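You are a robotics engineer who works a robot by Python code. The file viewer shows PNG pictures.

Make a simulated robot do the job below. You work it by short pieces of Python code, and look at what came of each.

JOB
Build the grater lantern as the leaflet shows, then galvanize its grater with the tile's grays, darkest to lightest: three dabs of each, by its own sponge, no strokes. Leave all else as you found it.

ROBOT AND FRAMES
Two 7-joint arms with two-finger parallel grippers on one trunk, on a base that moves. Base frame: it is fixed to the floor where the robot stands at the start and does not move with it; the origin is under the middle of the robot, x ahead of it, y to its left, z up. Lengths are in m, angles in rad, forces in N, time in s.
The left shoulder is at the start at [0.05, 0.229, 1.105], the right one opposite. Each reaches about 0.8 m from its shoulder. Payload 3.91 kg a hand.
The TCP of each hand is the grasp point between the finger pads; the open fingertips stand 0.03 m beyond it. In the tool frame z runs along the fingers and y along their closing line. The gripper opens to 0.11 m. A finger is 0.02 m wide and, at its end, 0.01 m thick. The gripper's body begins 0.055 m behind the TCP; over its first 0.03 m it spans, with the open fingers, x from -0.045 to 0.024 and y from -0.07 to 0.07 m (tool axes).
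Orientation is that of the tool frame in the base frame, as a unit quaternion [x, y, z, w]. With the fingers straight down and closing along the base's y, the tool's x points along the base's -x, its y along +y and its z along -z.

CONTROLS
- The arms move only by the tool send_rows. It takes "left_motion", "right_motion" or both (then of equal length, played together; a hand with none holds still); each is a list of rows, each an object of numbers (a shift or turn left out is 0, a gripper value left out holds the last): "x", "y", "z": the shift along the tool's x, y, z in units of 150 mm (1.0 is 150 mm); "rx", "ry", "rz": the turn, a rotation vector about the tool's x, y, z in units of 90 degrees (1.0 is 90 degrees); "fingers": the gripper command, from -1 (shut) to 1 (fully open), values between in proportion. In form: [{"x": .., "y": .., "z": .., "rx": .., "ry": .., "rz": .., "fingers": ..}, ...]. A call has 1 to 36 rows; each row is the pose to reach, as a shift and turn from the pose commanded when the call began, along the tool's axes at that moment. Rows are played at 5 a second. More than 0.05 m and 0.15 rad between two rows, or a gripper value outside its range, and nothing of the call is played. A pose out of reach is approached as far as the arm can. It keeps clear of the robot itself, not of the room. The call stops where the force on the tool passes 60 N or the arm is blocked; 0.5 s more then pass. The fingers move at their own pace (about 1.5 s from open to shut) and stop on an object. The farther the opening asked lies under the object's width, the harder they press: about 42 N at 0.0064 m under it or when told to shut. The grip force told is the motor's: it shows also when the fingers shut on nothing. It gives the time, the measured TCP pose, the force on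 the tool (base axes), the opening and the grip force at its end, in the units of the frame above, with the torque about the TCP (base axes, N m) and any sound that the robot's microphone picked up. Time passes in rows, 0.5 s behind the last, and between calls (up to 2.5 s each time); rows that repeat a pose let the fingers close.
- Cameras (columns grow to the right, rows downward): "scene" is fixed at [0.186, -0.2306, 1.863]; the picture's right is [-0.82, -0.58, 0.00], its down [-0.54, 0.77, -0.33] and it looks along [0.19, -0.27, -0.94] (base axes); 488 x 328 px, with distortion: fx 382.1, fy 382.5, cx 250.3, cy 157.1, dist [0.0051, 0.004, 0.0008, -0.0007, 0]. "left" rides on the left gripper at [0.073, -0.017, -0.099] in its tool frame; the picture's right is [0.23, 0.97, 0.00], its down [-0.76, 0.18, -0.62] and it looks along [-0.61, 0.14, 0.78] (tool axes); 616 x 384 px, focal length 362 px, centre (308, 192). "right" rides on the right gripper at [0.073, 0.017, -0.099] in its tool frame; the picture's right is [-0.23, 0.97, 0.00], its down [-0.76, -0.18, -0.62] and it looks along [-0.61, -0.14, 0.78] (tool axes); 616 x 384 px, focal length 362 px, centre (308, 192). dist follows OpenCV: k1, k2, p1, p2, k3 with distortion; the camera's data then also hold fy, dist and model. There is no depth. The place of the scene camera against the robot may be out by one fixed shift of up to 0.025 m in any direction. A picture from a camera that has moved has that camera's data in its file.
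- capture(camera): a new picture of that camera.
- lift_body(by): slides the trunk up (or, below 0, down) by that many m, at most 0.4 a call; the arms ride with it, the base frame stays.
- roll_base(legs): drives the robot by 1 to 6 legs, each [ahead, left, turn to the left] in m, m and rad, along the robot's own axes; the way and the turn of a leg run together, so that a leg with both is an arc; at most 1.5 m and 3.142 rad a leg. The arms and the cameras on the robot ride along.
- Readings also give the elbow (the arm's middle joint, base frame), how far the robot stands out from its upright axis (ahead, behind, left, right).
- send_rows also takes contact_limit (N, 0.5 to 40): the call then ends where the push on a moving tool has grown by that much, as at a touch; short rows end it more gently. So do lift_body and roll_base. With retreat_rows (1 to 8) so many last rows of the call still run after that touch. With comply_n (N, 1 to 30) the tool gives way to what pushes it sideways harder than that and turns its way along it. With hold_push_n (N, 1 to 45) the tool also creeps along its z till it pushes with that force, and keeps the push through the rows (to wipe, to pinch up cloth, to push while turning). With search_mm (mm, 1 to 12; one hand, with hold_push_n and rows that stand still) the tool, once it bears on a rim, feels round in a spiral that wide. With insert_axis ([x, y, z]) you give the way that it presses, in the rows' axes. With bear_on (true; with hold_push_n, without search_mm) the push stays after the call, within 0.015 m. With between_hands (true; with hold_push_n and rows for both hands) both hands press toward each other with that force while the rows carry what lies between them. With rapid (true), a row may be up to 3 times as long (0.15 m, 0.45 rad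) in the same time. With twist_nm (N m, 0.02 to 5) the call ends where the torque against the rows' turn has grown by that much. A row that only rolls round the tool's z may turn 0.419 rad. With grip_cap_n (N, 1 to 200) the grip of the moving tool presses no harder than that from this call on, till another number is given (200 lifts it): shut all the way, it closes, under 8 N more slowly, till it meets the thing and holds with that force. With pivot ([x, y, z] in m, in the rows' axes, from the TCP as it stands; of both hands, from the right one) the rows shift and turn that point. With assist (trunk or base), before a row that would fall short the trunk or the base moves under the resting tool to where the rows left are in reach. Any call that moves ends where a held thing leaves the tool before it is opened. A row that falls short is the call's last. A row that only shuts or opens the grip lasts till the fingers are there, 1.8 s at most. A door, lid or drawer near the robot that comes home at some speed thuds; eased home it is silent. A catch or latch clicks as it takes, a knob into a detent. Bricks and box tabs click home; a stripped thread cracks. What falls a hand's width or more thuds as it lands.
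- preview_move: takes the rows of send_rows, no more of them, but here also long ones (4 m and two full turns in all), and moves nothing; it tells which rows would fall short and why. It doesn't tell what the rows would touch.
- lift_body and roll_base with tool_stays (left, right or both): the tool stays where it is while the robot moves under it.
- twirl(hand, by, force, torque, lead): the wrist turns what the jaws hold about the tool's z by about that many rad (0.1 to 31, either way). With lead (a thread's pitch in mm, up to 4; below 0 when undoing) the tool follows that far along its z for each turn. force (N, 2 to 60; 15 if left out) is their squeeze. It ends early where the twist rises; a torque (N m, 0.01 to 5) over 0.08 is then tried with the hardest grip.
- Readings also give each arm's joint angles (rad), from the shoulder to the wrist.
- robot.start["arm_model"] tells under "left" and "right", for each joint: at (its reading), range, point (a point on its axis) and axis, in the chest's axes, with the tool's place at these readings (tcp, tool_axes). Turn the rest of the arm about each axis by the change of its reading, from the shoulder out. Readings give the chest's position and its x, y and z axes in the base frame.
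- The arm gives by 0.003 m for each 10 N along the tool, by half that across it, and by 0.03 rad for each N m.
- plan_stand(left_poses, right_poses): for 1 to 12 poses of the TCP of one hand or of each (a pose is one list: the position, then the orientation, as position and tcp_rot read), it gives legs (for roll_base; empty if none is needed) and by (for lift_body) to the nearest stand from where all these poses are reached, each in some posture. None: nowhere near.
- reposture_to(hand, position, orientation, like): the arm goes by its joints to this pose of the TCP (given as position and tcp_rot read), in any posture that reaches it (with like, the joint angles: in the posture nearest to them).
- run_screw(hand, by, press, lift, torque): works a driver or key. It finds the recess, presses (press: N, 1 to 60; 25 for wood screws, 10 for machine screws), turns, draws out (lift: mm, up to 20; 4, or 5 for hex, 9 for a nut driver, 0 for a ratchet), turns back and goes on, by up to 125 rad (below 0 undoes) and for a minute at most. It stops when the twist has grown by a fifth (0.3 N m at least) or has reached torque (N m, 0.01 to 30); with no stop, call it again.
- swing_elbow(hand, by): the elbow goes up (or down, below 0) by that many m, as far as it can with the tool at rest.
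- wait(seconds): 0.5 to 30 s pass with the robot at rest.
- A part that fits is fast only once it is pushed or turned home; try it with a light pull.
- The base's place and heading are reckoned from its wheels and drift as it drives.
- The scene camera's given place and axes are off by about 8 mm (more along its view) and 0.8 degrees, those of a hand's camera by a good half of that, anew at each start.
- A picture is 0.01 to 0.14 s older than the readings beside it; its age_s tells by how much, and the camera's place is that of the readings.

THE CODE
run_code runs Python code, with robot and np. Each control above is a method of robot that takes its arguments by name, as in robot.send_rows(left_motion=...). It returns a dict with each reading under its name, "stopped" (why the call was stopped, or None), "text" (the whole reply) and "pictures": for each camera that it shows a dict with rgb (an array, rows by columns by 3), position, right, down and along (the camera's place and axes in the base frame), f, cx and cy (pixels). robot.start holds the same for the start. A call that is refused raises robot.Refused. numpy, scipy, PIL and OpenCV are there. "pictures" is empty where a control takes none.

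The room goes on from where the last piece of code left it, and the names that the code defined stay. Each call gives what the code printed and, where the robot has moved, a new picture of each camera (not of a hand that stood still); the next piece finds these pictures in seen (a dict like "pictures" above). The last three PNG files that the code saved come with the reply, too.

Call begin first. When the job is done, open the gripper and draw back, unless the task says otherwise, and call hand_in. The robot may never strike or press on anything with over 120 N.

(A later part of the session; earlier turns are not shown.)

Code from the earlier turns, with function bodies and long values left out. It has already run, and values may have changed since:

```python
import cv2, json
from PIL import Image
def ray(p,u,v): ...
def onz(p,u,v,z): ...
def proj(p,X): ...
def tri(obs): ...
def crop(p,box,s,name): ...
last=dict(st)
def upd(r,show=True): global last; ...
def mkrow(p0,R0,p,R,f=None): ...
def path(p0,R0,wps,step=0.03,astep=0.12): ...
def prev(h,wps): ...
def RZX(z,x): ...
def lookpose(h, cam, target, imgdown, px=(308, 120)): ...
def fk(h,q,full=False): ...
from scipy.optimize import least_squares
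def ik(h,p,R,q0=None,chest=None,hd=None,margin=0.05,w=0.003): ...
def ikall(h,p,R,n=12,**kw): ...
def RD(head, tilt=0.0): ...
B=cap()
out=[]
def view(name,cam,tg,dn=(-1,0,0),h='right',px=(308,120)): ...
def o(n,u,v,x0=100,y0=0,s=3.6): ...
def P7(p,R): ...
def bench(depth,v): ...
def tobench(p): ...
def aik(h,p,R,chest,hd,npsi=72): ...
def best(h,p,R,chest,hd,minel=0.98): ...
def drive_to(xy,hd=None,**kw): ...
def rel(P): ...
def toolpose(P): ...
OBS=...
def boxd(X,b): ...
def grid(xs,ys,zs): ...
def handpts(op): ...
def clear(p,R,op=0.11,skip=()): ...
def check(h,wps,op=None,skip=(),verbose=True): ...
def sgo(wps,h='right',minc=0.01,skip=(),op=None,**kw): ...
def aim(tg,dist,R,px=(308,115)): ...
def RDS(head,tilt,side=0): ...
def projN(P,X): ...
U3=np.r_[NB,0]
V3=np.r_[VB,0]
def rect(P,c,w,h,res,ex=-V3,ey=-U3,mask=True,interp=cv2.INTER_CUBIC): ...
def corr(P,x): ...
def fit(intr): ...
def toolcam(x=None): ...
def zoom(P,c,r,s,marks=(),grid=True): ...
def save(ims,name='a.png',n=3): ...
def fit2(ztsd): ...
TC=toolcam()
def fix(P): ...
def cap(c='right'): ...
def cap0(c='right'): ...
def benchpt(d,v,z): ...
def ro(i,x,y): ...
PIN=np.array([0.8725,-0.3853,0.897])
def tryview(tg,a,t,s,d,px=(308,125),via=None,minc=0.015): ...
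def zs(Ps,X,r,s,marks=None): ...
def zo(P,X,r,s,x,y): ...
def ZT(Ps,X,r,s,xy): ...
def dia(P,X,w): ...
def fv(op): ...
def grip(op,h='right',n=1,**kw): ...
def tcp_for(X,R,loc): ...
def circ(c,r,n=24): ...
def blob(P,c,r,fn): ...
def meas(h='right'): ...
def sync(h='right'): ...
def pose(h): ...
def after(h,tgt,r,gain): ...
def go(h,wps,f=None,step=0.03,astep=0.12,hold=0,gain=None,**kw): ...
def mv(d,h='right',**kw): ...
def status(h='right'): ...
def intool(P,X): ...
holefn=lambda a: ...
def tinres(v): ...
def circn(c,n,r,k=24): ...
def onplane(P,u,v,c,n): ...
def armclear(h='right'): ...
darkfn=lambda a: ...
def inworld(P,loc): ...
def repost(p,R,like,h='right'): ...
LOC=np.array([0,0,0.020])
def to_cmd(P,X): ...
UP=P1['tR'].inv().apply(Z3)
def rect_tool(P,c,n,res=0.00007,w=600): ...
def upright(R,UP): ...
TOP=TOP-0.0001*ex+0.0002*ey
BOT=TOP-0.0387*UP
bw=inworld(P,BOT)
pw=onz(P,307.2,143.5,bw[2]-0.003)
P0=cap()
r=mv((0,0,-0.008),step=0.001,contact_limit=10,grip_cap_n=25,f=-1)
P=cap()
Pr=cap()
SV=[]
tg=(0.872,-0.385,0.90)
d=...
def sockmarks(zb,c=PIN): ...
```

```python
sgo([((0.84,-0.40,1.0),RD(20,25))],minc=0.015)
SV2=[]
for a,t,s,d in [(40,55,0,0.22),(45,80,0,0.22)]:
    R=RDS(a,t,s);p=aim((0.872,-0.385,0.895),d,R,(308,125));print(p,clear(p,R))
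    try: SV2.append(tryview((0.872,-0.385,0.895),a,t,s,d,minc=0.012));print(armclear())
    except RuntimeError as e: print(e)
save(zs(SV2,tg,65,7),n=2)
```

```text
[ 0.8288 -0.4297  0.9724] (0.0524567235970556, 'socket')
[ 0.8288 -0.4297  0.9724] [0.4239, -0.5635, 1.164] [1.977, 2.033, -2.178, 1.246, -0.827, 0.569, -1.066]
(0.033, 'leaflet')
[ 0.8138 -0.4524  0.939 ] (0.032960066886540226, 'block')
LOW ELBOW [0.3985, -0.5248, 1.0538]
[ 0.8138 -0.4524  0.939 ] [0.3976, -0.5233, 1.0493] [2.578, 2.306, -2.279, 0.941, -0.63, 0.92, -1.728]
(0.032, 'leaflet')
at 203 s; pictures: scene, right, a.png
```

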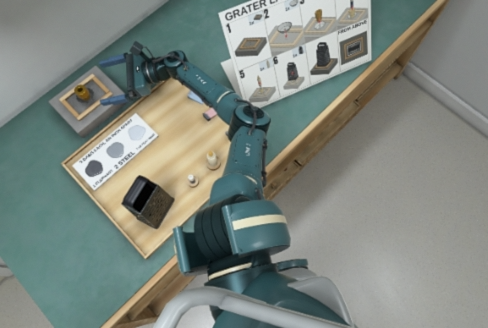

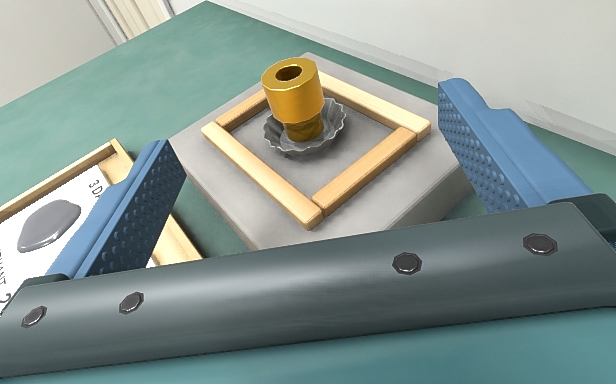

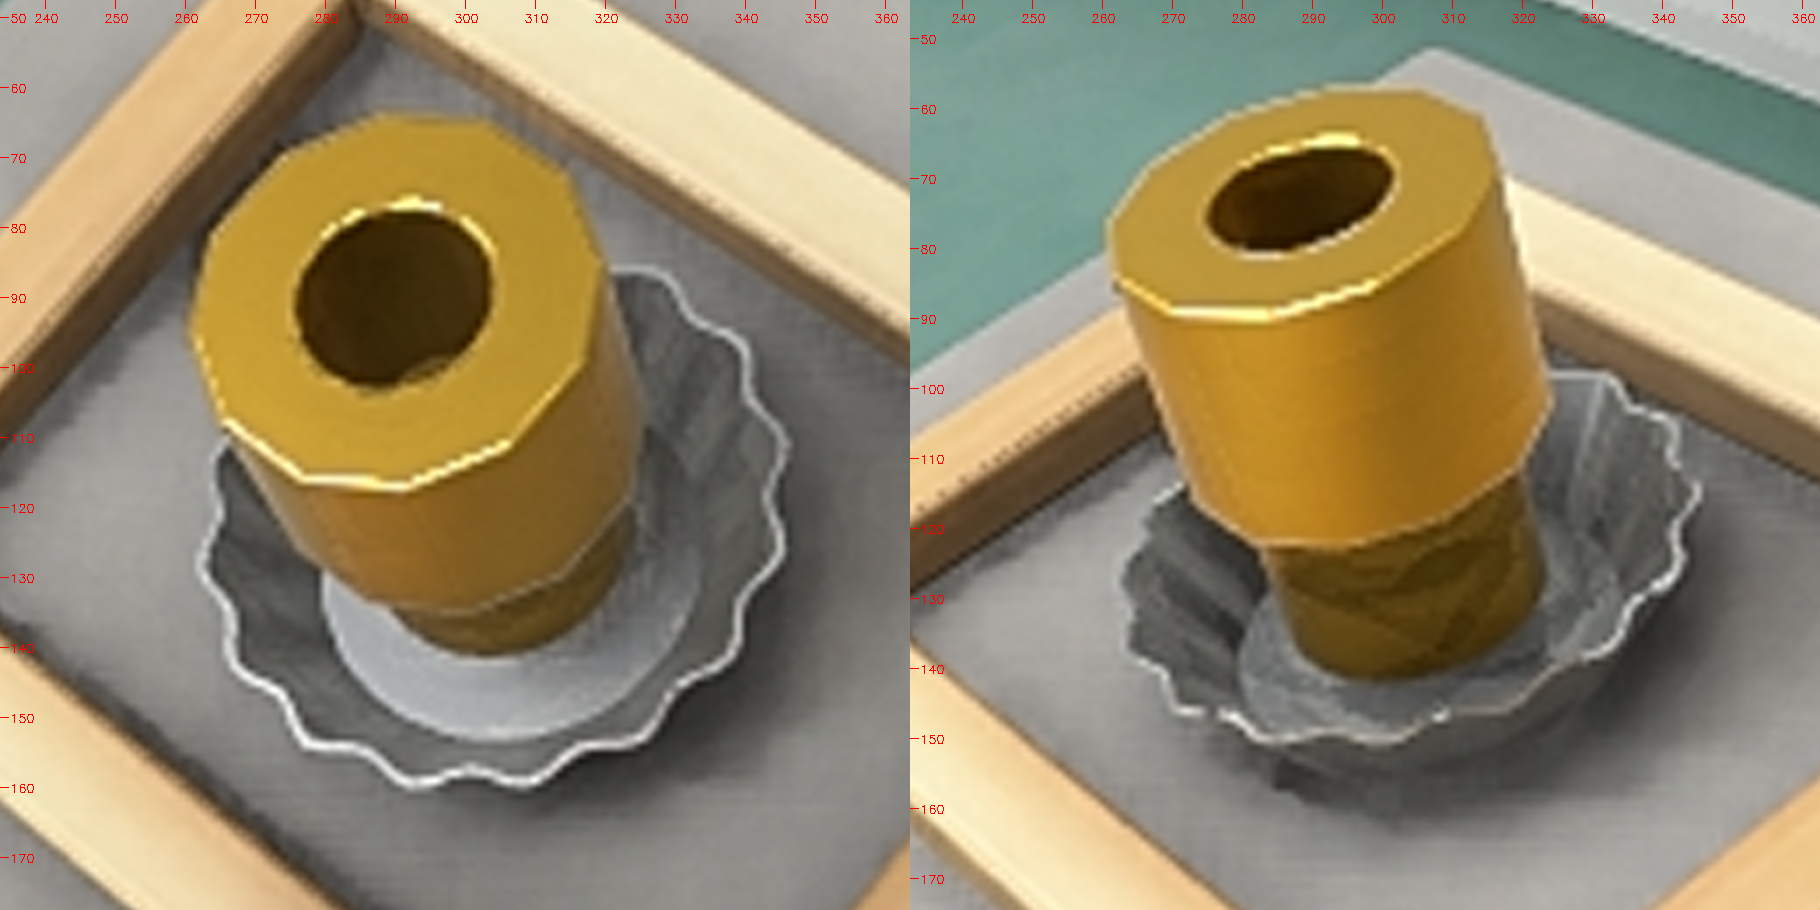

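```python
def pts(i,L): return [zo(SV2[i],tg,65,7,*q) for q in L]
D={'bot':pts(0,[(392,612),(430,643),(490,657),(550,645),(600,607),(628,555),(636,515)])+pts(1,[(1293,630),(1320,665),(1380,682),(1450,672),(1510,638),(1540,595)]),
'floor':pts(0,[(321,600),(335,660),(390,715),(480,739),(570,720),(645,670),(690,600),(699,550)])+pts(1,[(1238,665),(1248,630),(1272,600),(1250,705),(1618,590)]),
'bore':pts(0,[(293,310),(320,245),(400,203),(470,225),(496,280),(470,345),(380,395),(315,370)])+pts(1,[(1203,217),(1250,167),(1340,140),(1398,175),(1350,228),(1260,256)]),
'rim':pts(0,[(198,565),(223,675),(303,745),(413,787),(525,785),(640,740),(735,657),(785,548),(790,443),(742,343),(660,272)])+pts(1,[(1120,580),(1127,642),(1178,716),(1265,745),(1390,745),(1515,720),(1625,650),(1685,570),(1701,490),(1670,420),(1605,372)])}
def cres(L,c,r): return [np.linalg.norm(onz(P,u,v,c[2])[:2]-c[:2])-r for P,u,v in L]
def res(v):
    v=v/1000
    return np.r_[cres(D['bore'],v[[0,1,2]],v[3]),cres(D['bot'],v[[0,1,4]],v[5]),cres(D['floor'],v[[6,7,8]],0.0173),cres(D['rim'],v[[6,7,9]],0.0261),(v[6]-v[0])*0.3,(v[7]-v[1])*0.3]*1000
s=least_squares(res,[872,-385,925,7.5,885,12,872,-385,884,893]);print(s.x,res(s.x).std(),np.sqrt(np.diag(np.linalg.inv(s.jac.T@s.jac)))*res(s.x).std())
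def res2(v): return np.r_[res(v),(v[6]-v[0])*3,(v[7]-v[1]+0.6)*3]
s=least_squares(res2,s.x);print(s.x,res(s.x).std())
```

```text
[ 872.8371 -384.6866  924.7266    7.7373  884.7687   11.905   872.2671
 -385.4108  881.0853  891.1209] 0.3759155879664914 [0.1865 0.2283 0.2211 0.1011 0.3266 0.198  0.1346 0.1785 0.3812 0.2477]
[ 872.5795 -384.8257  924.905     7.729   884.8876   11.7877  872.3996
 -385.3599  881.0138  890.9929] 0.38254654282119194
at 203 s; pictures: none, as the robot has not moved
```

```python
sgo([((0.83,-0.43,0.985),RD(40,55)),((0.85,-0.39,0.99),RD(5,15))],minc=0.012);status();print(last['right_joint angles'],armclear())
grip(0.011)
ST=np.array([0.8725,-0.385,0.925])
Rq=RD(0,14);EDGE=np.array([-0.01,0,0.03])
sgo([(tcp_for(ST+[0,0,0.012],Rq,EDGE),Rq)],minc=0.003)
upd(robot.wait(seconds=0.5));status();print(last['right_joint angles'],armclear());P=cap()
save([zoom(P,projN(P,ST),75,6,projN(P,np.vstack([circ(ST,0.0158,12),circ(ST,0.0077,12)])))])
```

```text
right p [ 0.8494 -0.3905  0.9888] cmd [ 0.8498 -0.3902  0.9896] z [ 0.2565  0.0172 -0.9664] F [-0.1, 0.7, -0.8] T [-0.01, 0.01, 0.01] open 0.1099 grip 0.0 t 206.3 el [0.5179, -0.4845, 1.2244]
[1.197, 1.599, -1.408, 1.08, -1.548, 1.143, 0.323] (0.135, 'leaflet')
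open 0.0113 grip 0.1
right p [ 0.8749 -0.3853  0.9683] cmd [ 0.8749 -0.385   0.9685] z [ 0.2404 -0.0023 -0.9707] F [0.9, -0.2, -0.1] T [0.0, -0.03, -0.01] open 0.0113 grip 0.1 t 211.4 el [0.5387, -0.4476, 1.2089]
[1.187, 1.454, -1.407, 0.853, -1.538, 1.147, 0.311] (0.139, 'grater')
at 211 s; pictures: scene, right, a.png
```

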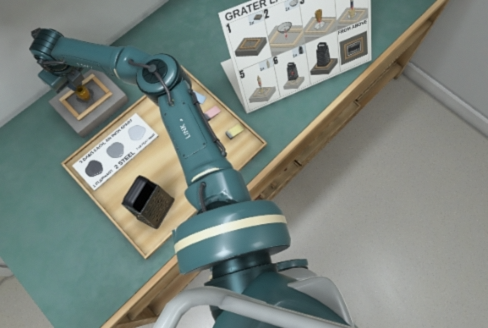

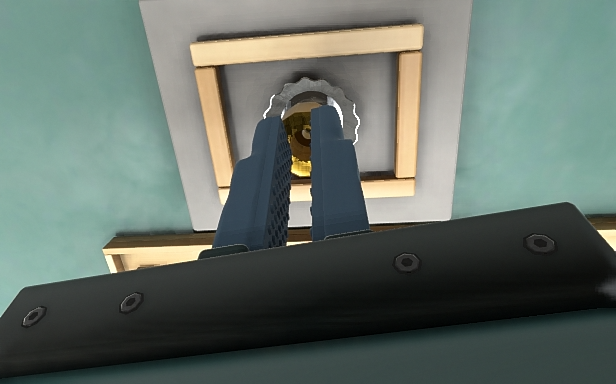

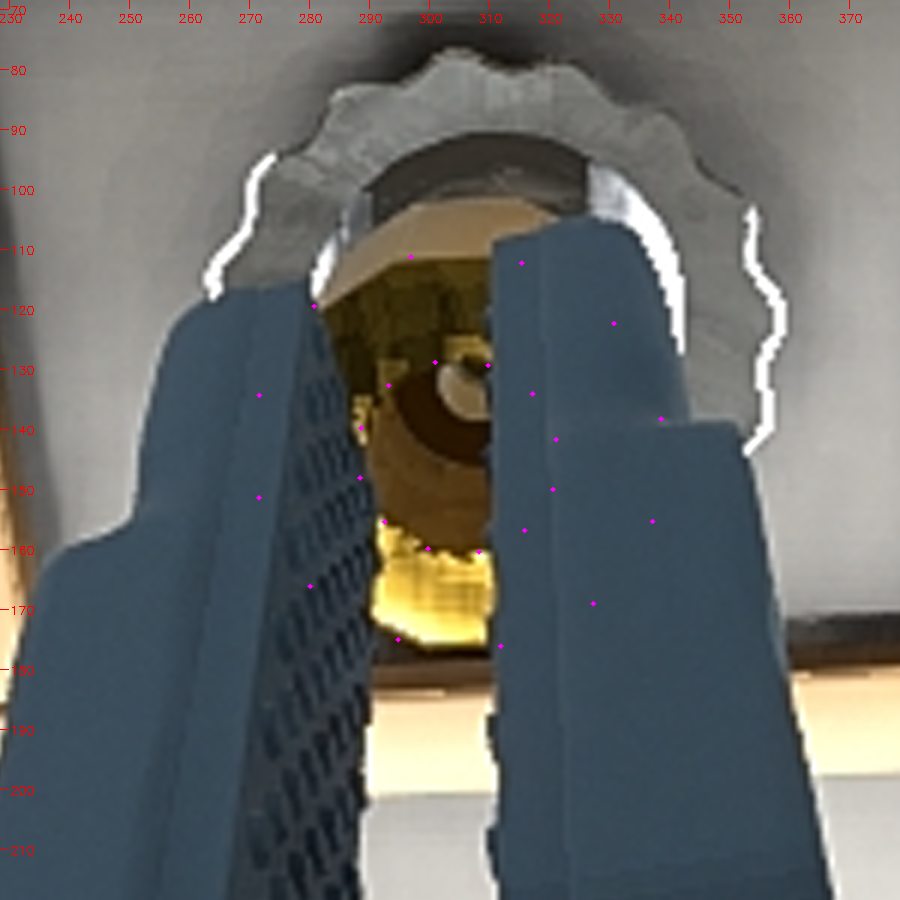

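```python
def snd(r):
    L=[l for l in r['text'].split('\n') if any(w in l.lower() for w in ('sound','click','heard','thud','crack','microphone'))]
    if L: print('SOUND',L)
r=mv((0,0,-0.02),step=0.002,contact_limit=3);status();snd(r);P0=cap();print(inworld(P0,EDGE))
def imshift(Pa,Pb,box=(200,20,430,70)):
    a=cv2.cvtColor(Pa['rgb'],cv2.COLOR_RGB2GRAY).astype(np.float32);b=cv2.cvtColor(Pb['rgb'],cv2.COLOR_RGB2GRAY).astype(np.float32)
    m=np.zeros(a.shape,np.uint8);m[10:200,165:235]=1;m[10:70,165:440]=1;m[10:190,385:440]=1
    _,Wm=cv2.findTransformECC(a,b,np.eye(2,3,dtype=np.float32),cv2.MOTION_AFFINE,(3,100,1e-6),m,5)
    return round(float((np.sqrt(np.linalg.det(Wm[:,:2]))-1)*170),2)
for i in range(12):
    r=mv((0,0,-0.001),hold=2);snd(r);P=cap();F=np.array(last['right_wrist_force'])
    print(i,F,last.get('right_mean force'),meas()[0],'sink mm',imshift(P0,P))
    if F[2]>24: break
```

```text
STOPPED: stopped in row 8 (right hand): the force on the tool changed by as much as was asked; the commanded pose now lies on the row's line, as far along as the tool got
right p [ 0.8745 -0.3839  0.959 ] cmd [ 0.8745 -0.3839  0.959 ] z [ 0.2413 -0.0022 -0.9704] F [-1.7, -0.7, 1.1] T [-0.03, 0.02, 0.01] open 0.0113 grip 0.1 t 213.4 el [0.5426, -0.4468, 1.2041]
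[ 0.8727 -0.3857  0.9273]
0 [1.8 0.6 2.8] [1.59, 0.19, 2.44] [ 0.8754 -0.3846  0.958 ] sink mm 0.35
1 [-0.3  1.2  4.3] [-0.35, 0.98, 4.56] [ 0.8753 -0.3847  0.9579] sink mm 0.44
2 [-0.5  1.1  6.3] [0.0, 1.5, 5.83] [ 0.8753 -0.3847  0.9579] sink mm 0.48
3 [-1.2  1.8  5.8] [-0.38, 1.75, 5.91] [ 0.8753 -0.3847  0.9579] sink mm 0.48
4 [-0.8  1.   7.4] [0.0, 1.44, 8.1] [ 0.8741 -0.3849  0.9576] sink mm 0.53
5 [-0.2  1.9  9.4] [-0.09, 1.55, 9.54] [ 0.874  -0.3849  0.9576] sink mm 0.46
resync [-0.0001 -0.0009  0.006 ] [0.0024 0.0058 0.0043]
6 [-0.4  1.7 13.3] [0.25, 1.39, 13.36] [ 0.8744 -0.3848  0.958 ] sink mm 0.29
7 [-0.7 -0.3 13.6] [0.07, 0.06, 13.72] [ 0.8744 -0.3847  0.958 ] sink mm 0.48
8 [ 0.6  1.  15.6] [-0.07, 1.26, 15.39] [ 0.8744 -0.3848  0.958 ] sink mm 0.29
9 [-1.5  0.8 17.5] [-1.67, 1.13, 17.54] [ 0.8745 -0.3848  0.958 ] sink mm 0.49
10 [-1.1  0.6 19. ] [-2.29, 1.18, 19.25] [ 0.8745 -0.3848  0.958 ] sink mm 0.5
11 [-2.6  1.1 21. ] [-1.83, 0.98, 21.35] [ 0.8744 -0.3848  0.958 ] sink mm 0.33
at 222 s; pictures: scene, right
```

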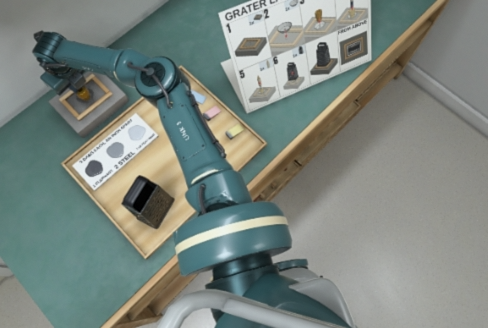

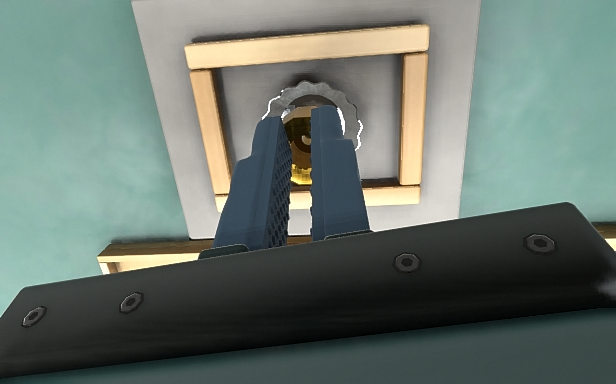

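```python
def raw(d,h='right',hold=2,n=1,**kw):
    R=pose(h)[1];rows=[mkrow(np.zeros(3),R,np.array(d)*(i+1)/n,R) for i in range(n)];rows+=[rows[-1]]*hold
    r=upd(robot.send_rows(**{h+'_motion':rows},**kw));snd(r);return r
tot=0
for i in range(8):
    r=raw((0,0,-0.001));tot+=1;P=cap();F=np.array(last['right_mean force']);print(i,F,meas()[0],'sink mm',imshift(P0,P))
    if F[2]>33 or r['stopped']: break
raw((0,0,0.04),n=8);sync();status()
```

```text
0 [-1.44  1.17 23.95] [ 0.8746 -0.3852  0.9578] sink mm 0.35
1 [-2.19  1.23 26.6 ] [ 0.8746 -0.3852  0.9578] sink mm 0.53
2 [-1.87  1.14 28.32] [ 0.8747 -0.3848  0.9582] sink mm 0.53
3 [-1.75  1.02 30.01] [ 0.8747 -0.3849  0.9582] sink mm 0.34
4 [-2.03  0.77 31.58] [ 0.8743 -0.3848  0.9576] sink mm 0.32
5 [-2.26  1.35 33.3 ] [ 0.8743 -0.3848  0.9576] sink mm 0.12
right p [ 0.8765 -0.3849  0.9809] cmd [ 0.8765 -0.3849  0.9809] z [ 0.2409 -0.0032 -0.9705] F [-0.5, 0.1, 0.1] T [0.02, -0.01, -0.01] open 0.0113 grip 0.1 t 228.0 el [0.5401, -0.446, 1.2113]
at 228 s; pictures: scene, right
```

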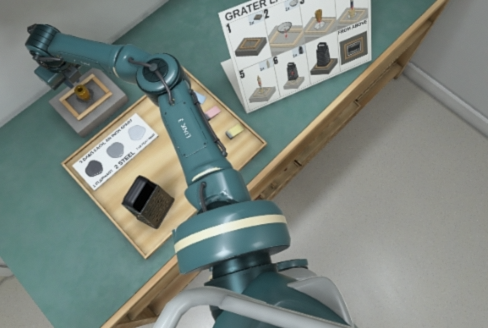

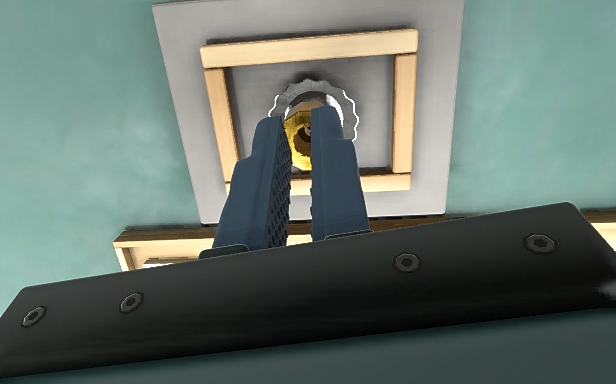

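```python
save([zoom(out[0],(306,130),42,11),zoom(out[0],(170,115),42,11)],'a.png')
save([zoom(B,(350,165),42,11),zoom(B,(252,160),42,11)],'b.png')
```

```text
at 228 s; pictures: a.png, b.png
```

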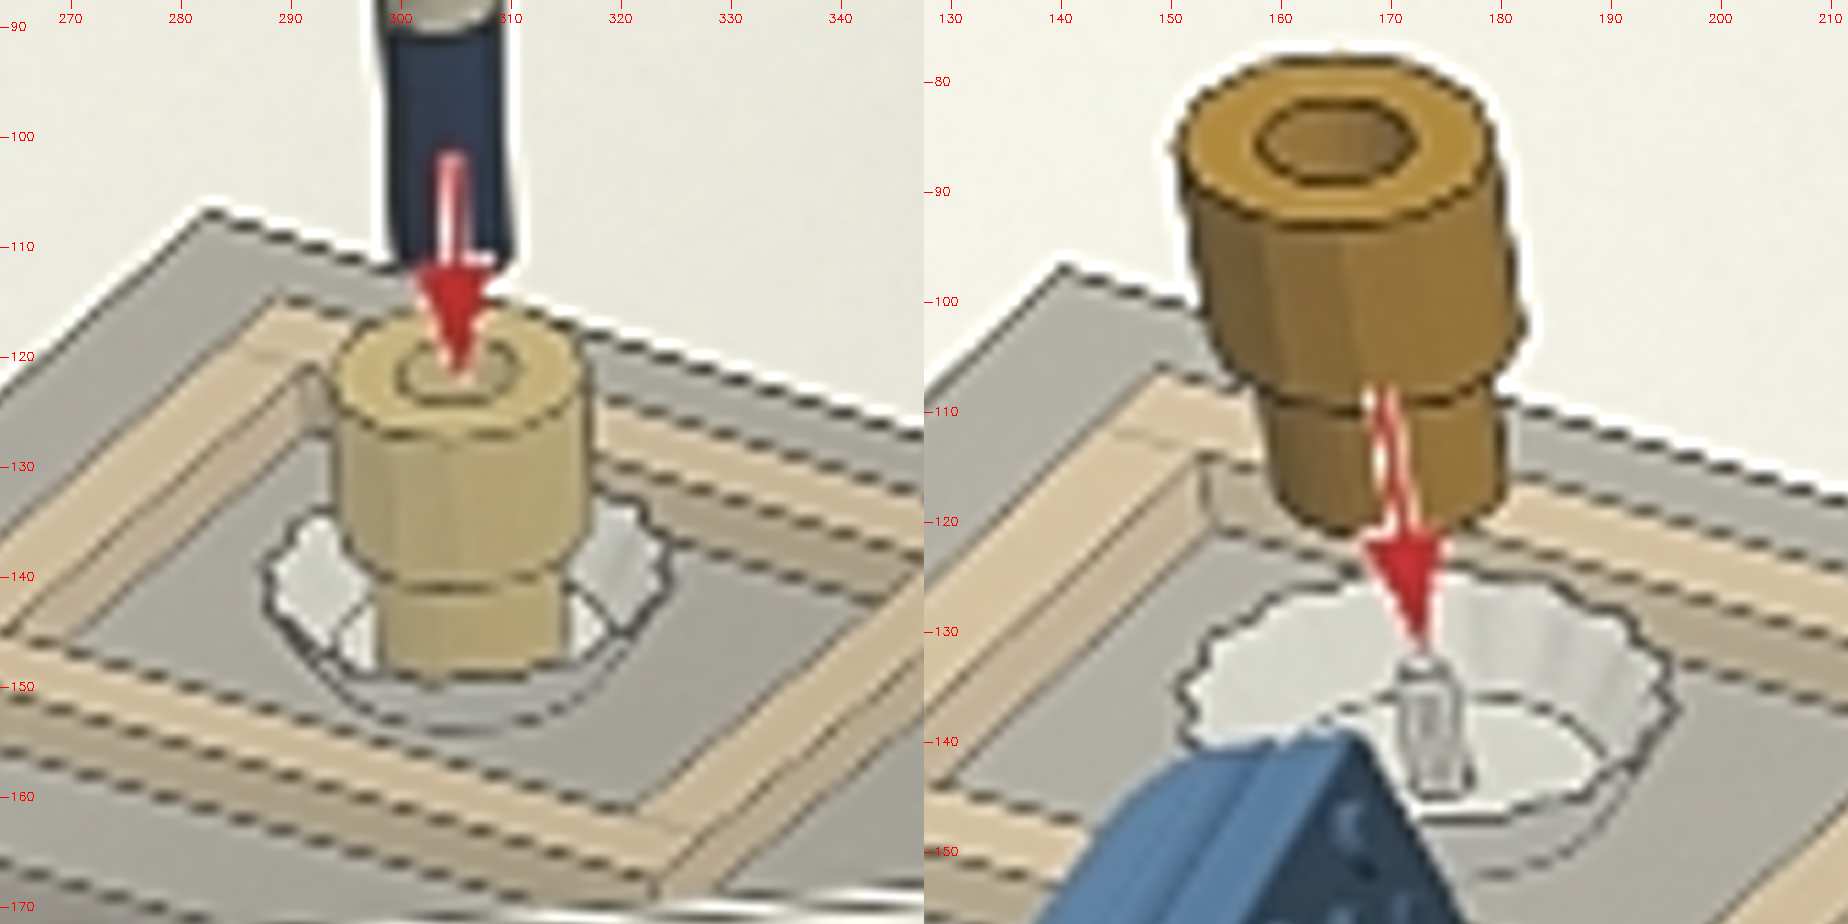

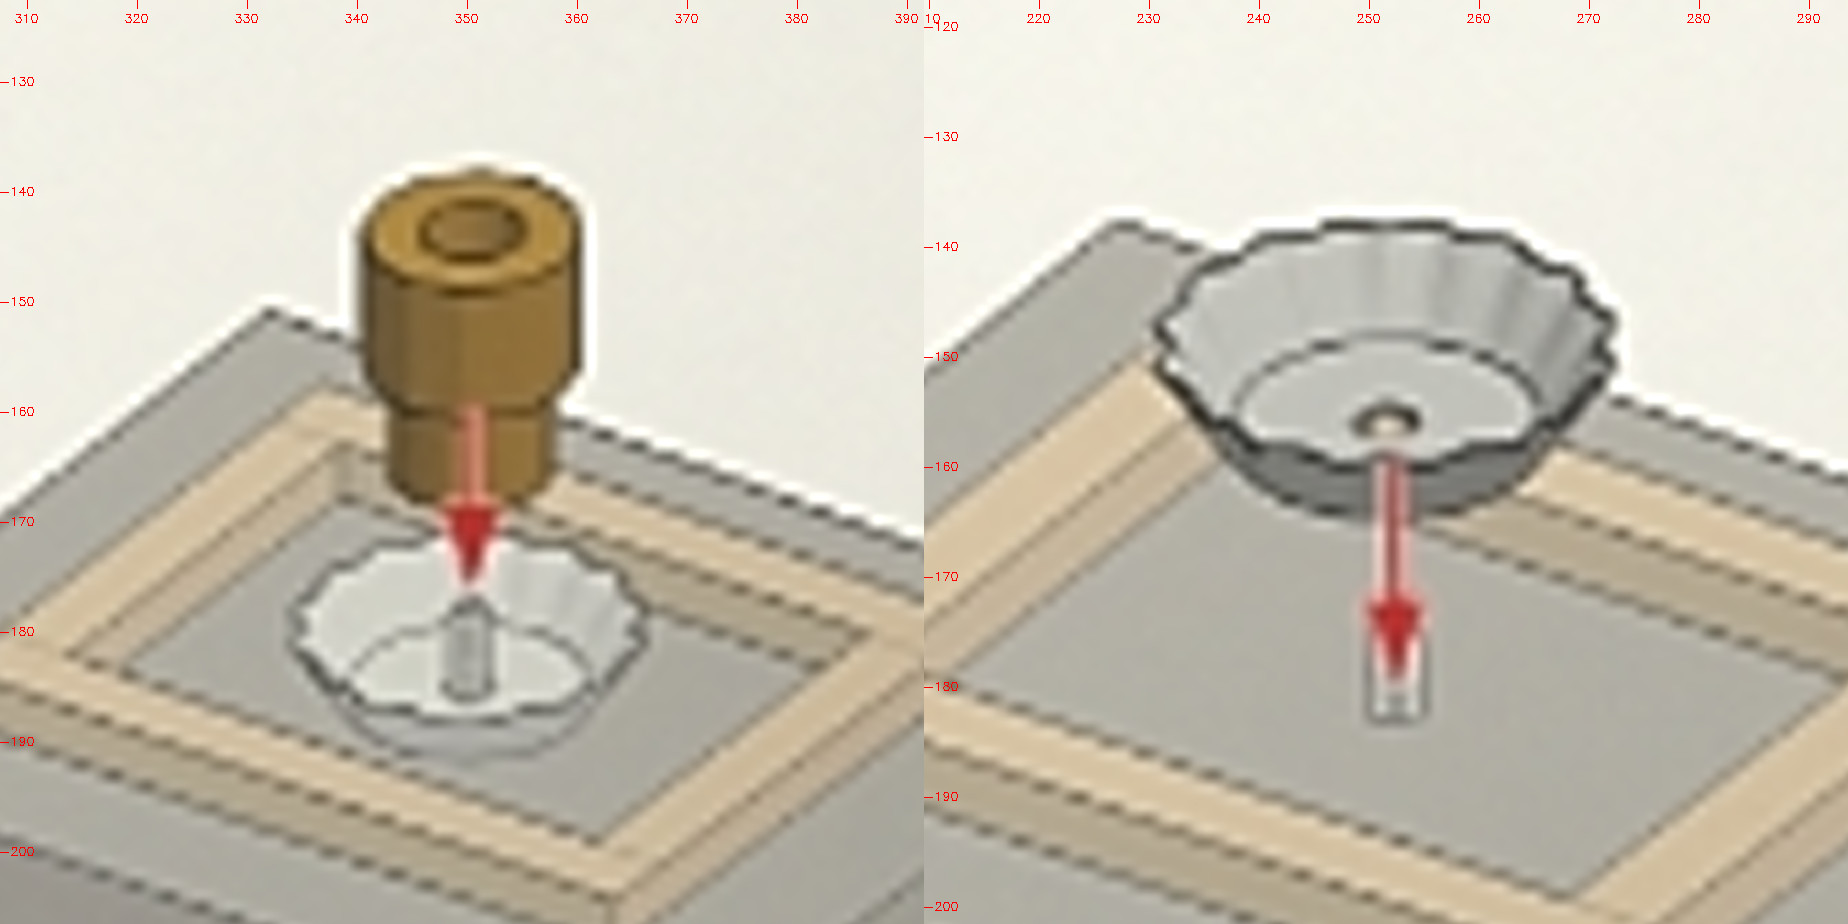

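```python
mv((0,0,0.015));grip(0.062)
Rq=RD(-8,22);TINC=np.array([0.8724,-0.3856,0.892])
pq=tcp_for(TINC,Rq,(0,0,0.0245))
sgo([(pq+[0,0,0.06],Rq)],minc=0.003,skip=('socket',))
go('right',[(pq+[0,0,0.008],Rq)],step=0.005,contact_limit=3);status();print(last['right_joint angles'],armclear())
P=cap();im=rect(P,TINC,800,800,0.0001)[0];cv2.drawMarker(im,(400,400),(255,0,255));Image.fromarray(im).save('a.png');print(intool(P,TINC))
```

```text
open 0.0618 grip 0.1
right p [ 0.863  -0.3851  0.9233] cmd [ 0.8633 -0.3843  0.9227] z [ 0.3704 -0.0467 -0.9277] F [0.2, -0.7, 0.5] T [0.0, 0.01, 0.01] open 0.0618 grip 0.0 t 233.1 el [0.5289, -0.467, 1.2112]
[1.047, 1.524, -1.482, 1.07, -1.627, 0.866, 0.684] (0.129, 'socket')
[-0.0032 -0.0009  0.0326]
at 233 s; pictures: scene, right, a.png
```

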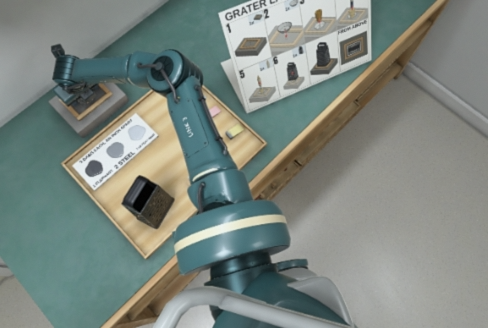

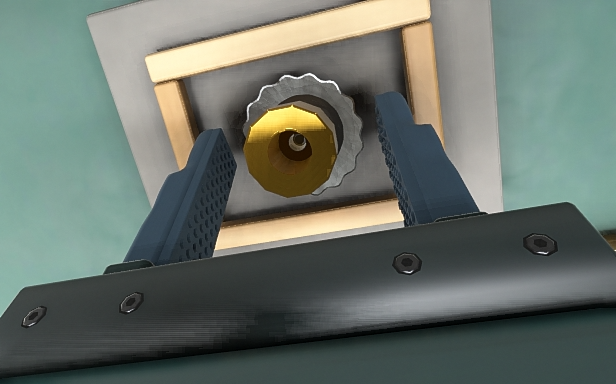

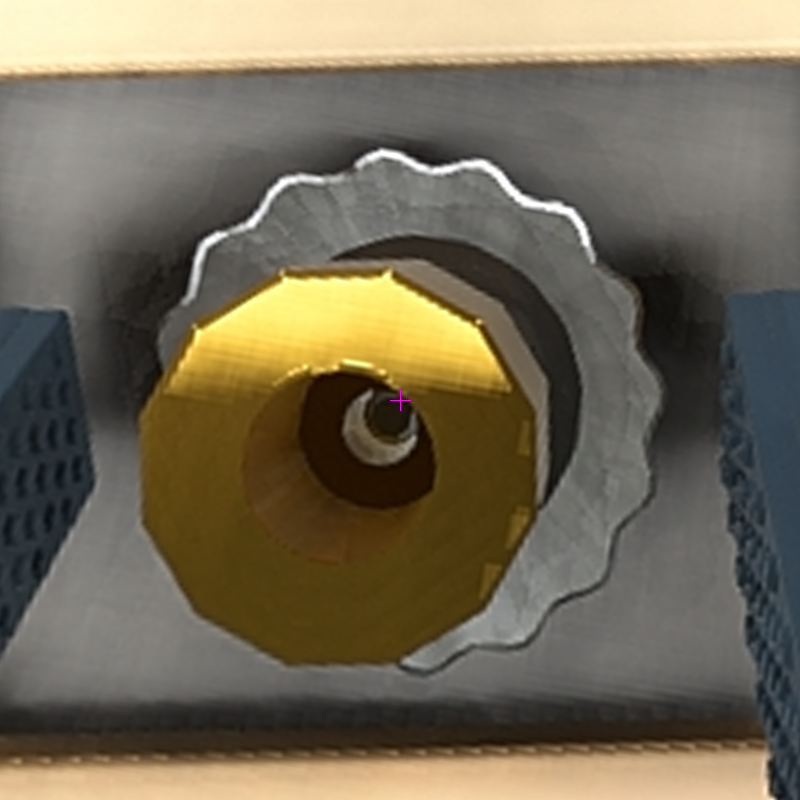

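```python
mv(np.array([0,0,-0.007])+0.0005*V3-0.001*U3,step=0.002,contact_limit=2.5)
grip(0,grip_cap_n=5);Pa=cap();seq=[Pa]
def ecc(Pa,Pb,m):
    a=cv2.cvtColor(Pa['rgb'],cv2.COLOR_RGB2GRAY).astype(np.float32);b=cv2.cvtColor(Pb['rgb'],cv2.COLOR_RGB2GRAY).astype(np.float32)
    _,Wm=cv2.findTransformECC(a,b,np.eye(2,3,dtype=np.float32),cv2.MOTION_AFFINE,(3,100,1e-6),m,3);return np.sqrt(np.linalg.det(Wm[:,:2]))-1
def gold(P):
    a=P['rgb'].astype(float);m=((a[...,0]-a[...,2])/(a[...,0]+1)>0.55).astype(np.uint8);m[:90]=0;m[215:]=0;m[:,:235]=0;m[:,350:]=0
    cs,_=cv2.findContours(m,cv2.RETR_EXTERNAL,cv2.CHAIN_APPROX_NONE);c=cv2.convexHull(max(cs,key=cv2.contourArea));M=cv2.moments(c);return np.sqrt(M['m00']),M['m10']/M['m00'],M['m01']/M['m00']
print(gold(Pa))
for i in range(3):
    raw((0,0,0.001),hold=1);P=cap();seq.append(P);print(i,last['right_wrist_force'],'frame mm',imshift(Pa,P),gold(P))
raw((0,0,-0.003),hold=1,n=2);P=cap();seq.append(P);print(last['right_wrist_force'],'frame mm',imshift(Pa,P),gold(P))
grip(0.061);sync()
save([zoom(Q,(300,150),75,4) for Q in seq])
```

```text
open 0.05 grip 6.5
(np.float64(86.41180474911978), 285.29224141779383, 149.45875184143566)
0 [0.1, -0.8, 0.7] frame mm 0.29 (np.float64(75.96380717157349), 287.3151084539179, 155.5714987147272)
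1 [0.3, -0.3, -0.2] frame mm -1.25 (np.float64(85.01176389182852), 288.4811124948111, 145.64111433974446)
2 [0.1, -0.2, 0.7] frame mm -2.6 (np.float64(84.41267677310086), 289.0648843356022, 145.34570673403036)
[-0.4, -0.6, 0.4] frame mm -1.03 (np.float64(84.15164882520128), 287.65579326413894, 150.05879168726022)
open 0.0614 grip 0.0
at 238 s; pictures: scene, right, a.png
```

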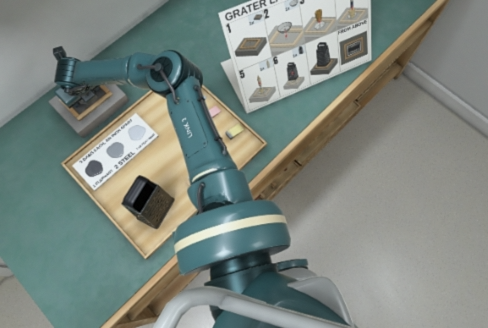

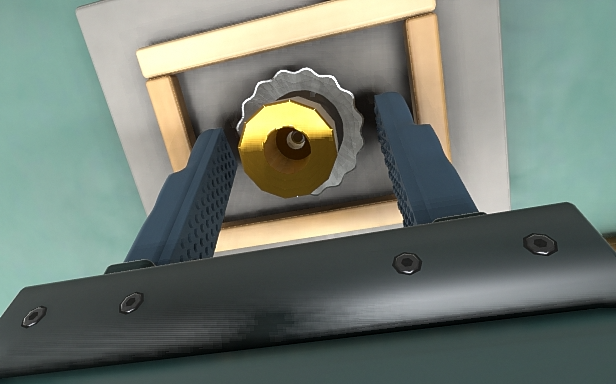

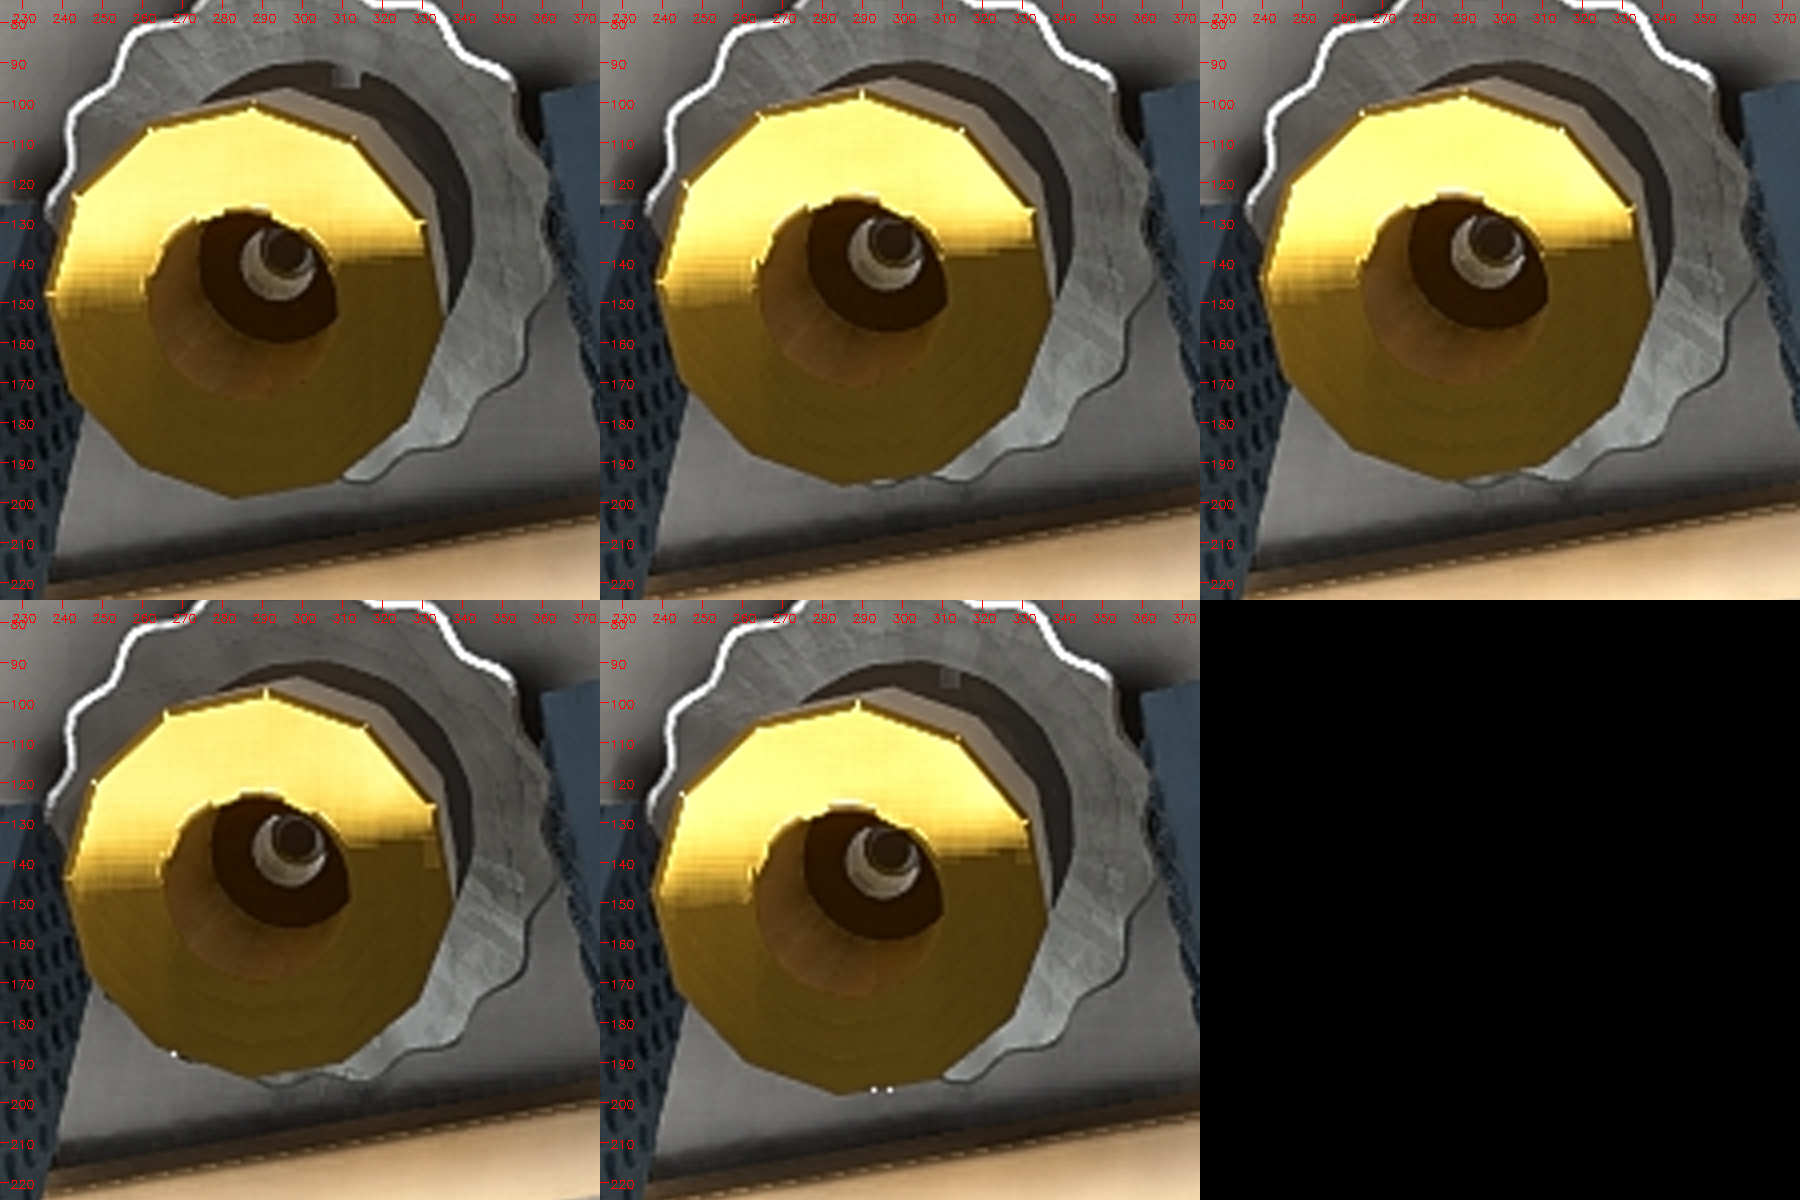

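```python
mv((0,0,0.02),step=0.005)
grip(0.044)
Rq=RD(-8,32);pq=tcp_for(ST-[0,0,0.010],Rq,LOC)
go('right',[(pq,Rq)],step=0.005,astep=0.05,contact_limit=3);status()
P=cap();im=rect(P,ST,800,800,0.00007)[0];cv2.drawMarker(im,(400,400),(255,0,255));Image.fromarray(im).save('a.png');print(intool(P,ST))
```

```text
open 0.0452 grip 0.1
right p [ 0.8636 -0.3828  0.931 ] cmd [ 0.862  -0.3835  0.932 ] z [ 0.5261 -0.0737 -0.8472] F [0.2, 0.3, 0.2] T [0.0, -0.03, -0.02] open 0.0438 grip 0.0 t 242.6 el [0.5179, -0.4848, 1.2231]
[0.005  0.     0.0093]
at 243 s; pictures: scene, right, a.png
```

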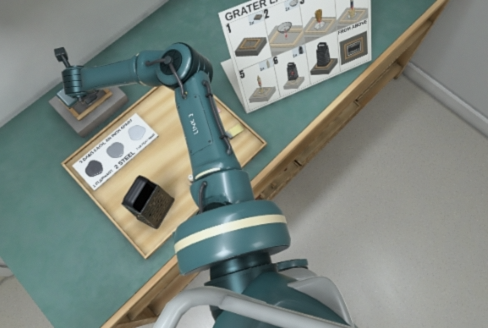

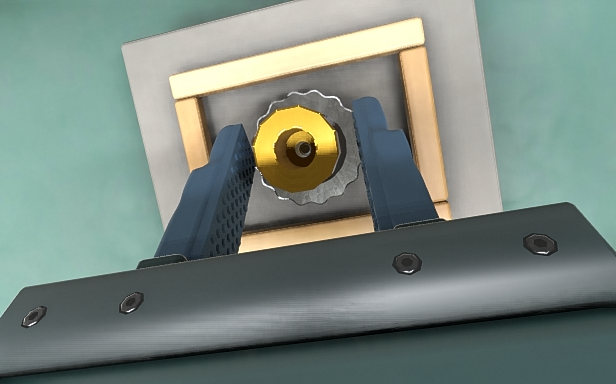

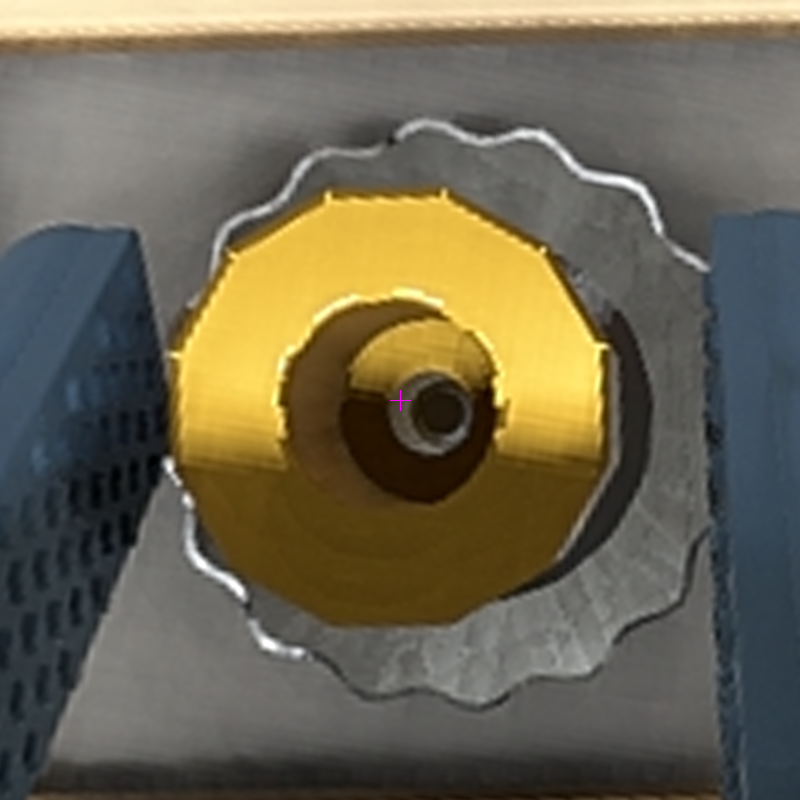

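```python
mv(0.0007*V3-0.0006*U3+[0,0,0.0015],hold=1)
grip(0,grip_cap_n=20);upd(robot.wait(seconds=0.5));Pa=cap();print(last['right_mean force'],last['right_torque']);seq=[Pa]
for i in range(4):
    raw((0,0,0.001),hold=2);P=cap();seq.append(P);print(i,last['right_mean force'],'frame mm',imshift(Pa,P))
    if last['right_mean force'][2]<-5: break
nup=i+1
save([zoom(Q,(300,145),60,5) for Q in seq])
```

```text
open 0.0299 grip 20.6
[-0.1, 0.13, -0.26] [-0.01, 0.01, 0.01]
0 [-0.56, 0.18, 0.04] frame mm 0.03
1 [-0.07, -0.16, -0.4] frame mm -2.95
2 [0.49, 0.6, -0.3] frame mm -3.09
3 [0.11, 0.32, -0.51] frame mm -3.86
at 249 s; pictures: scene, right, a.png
```

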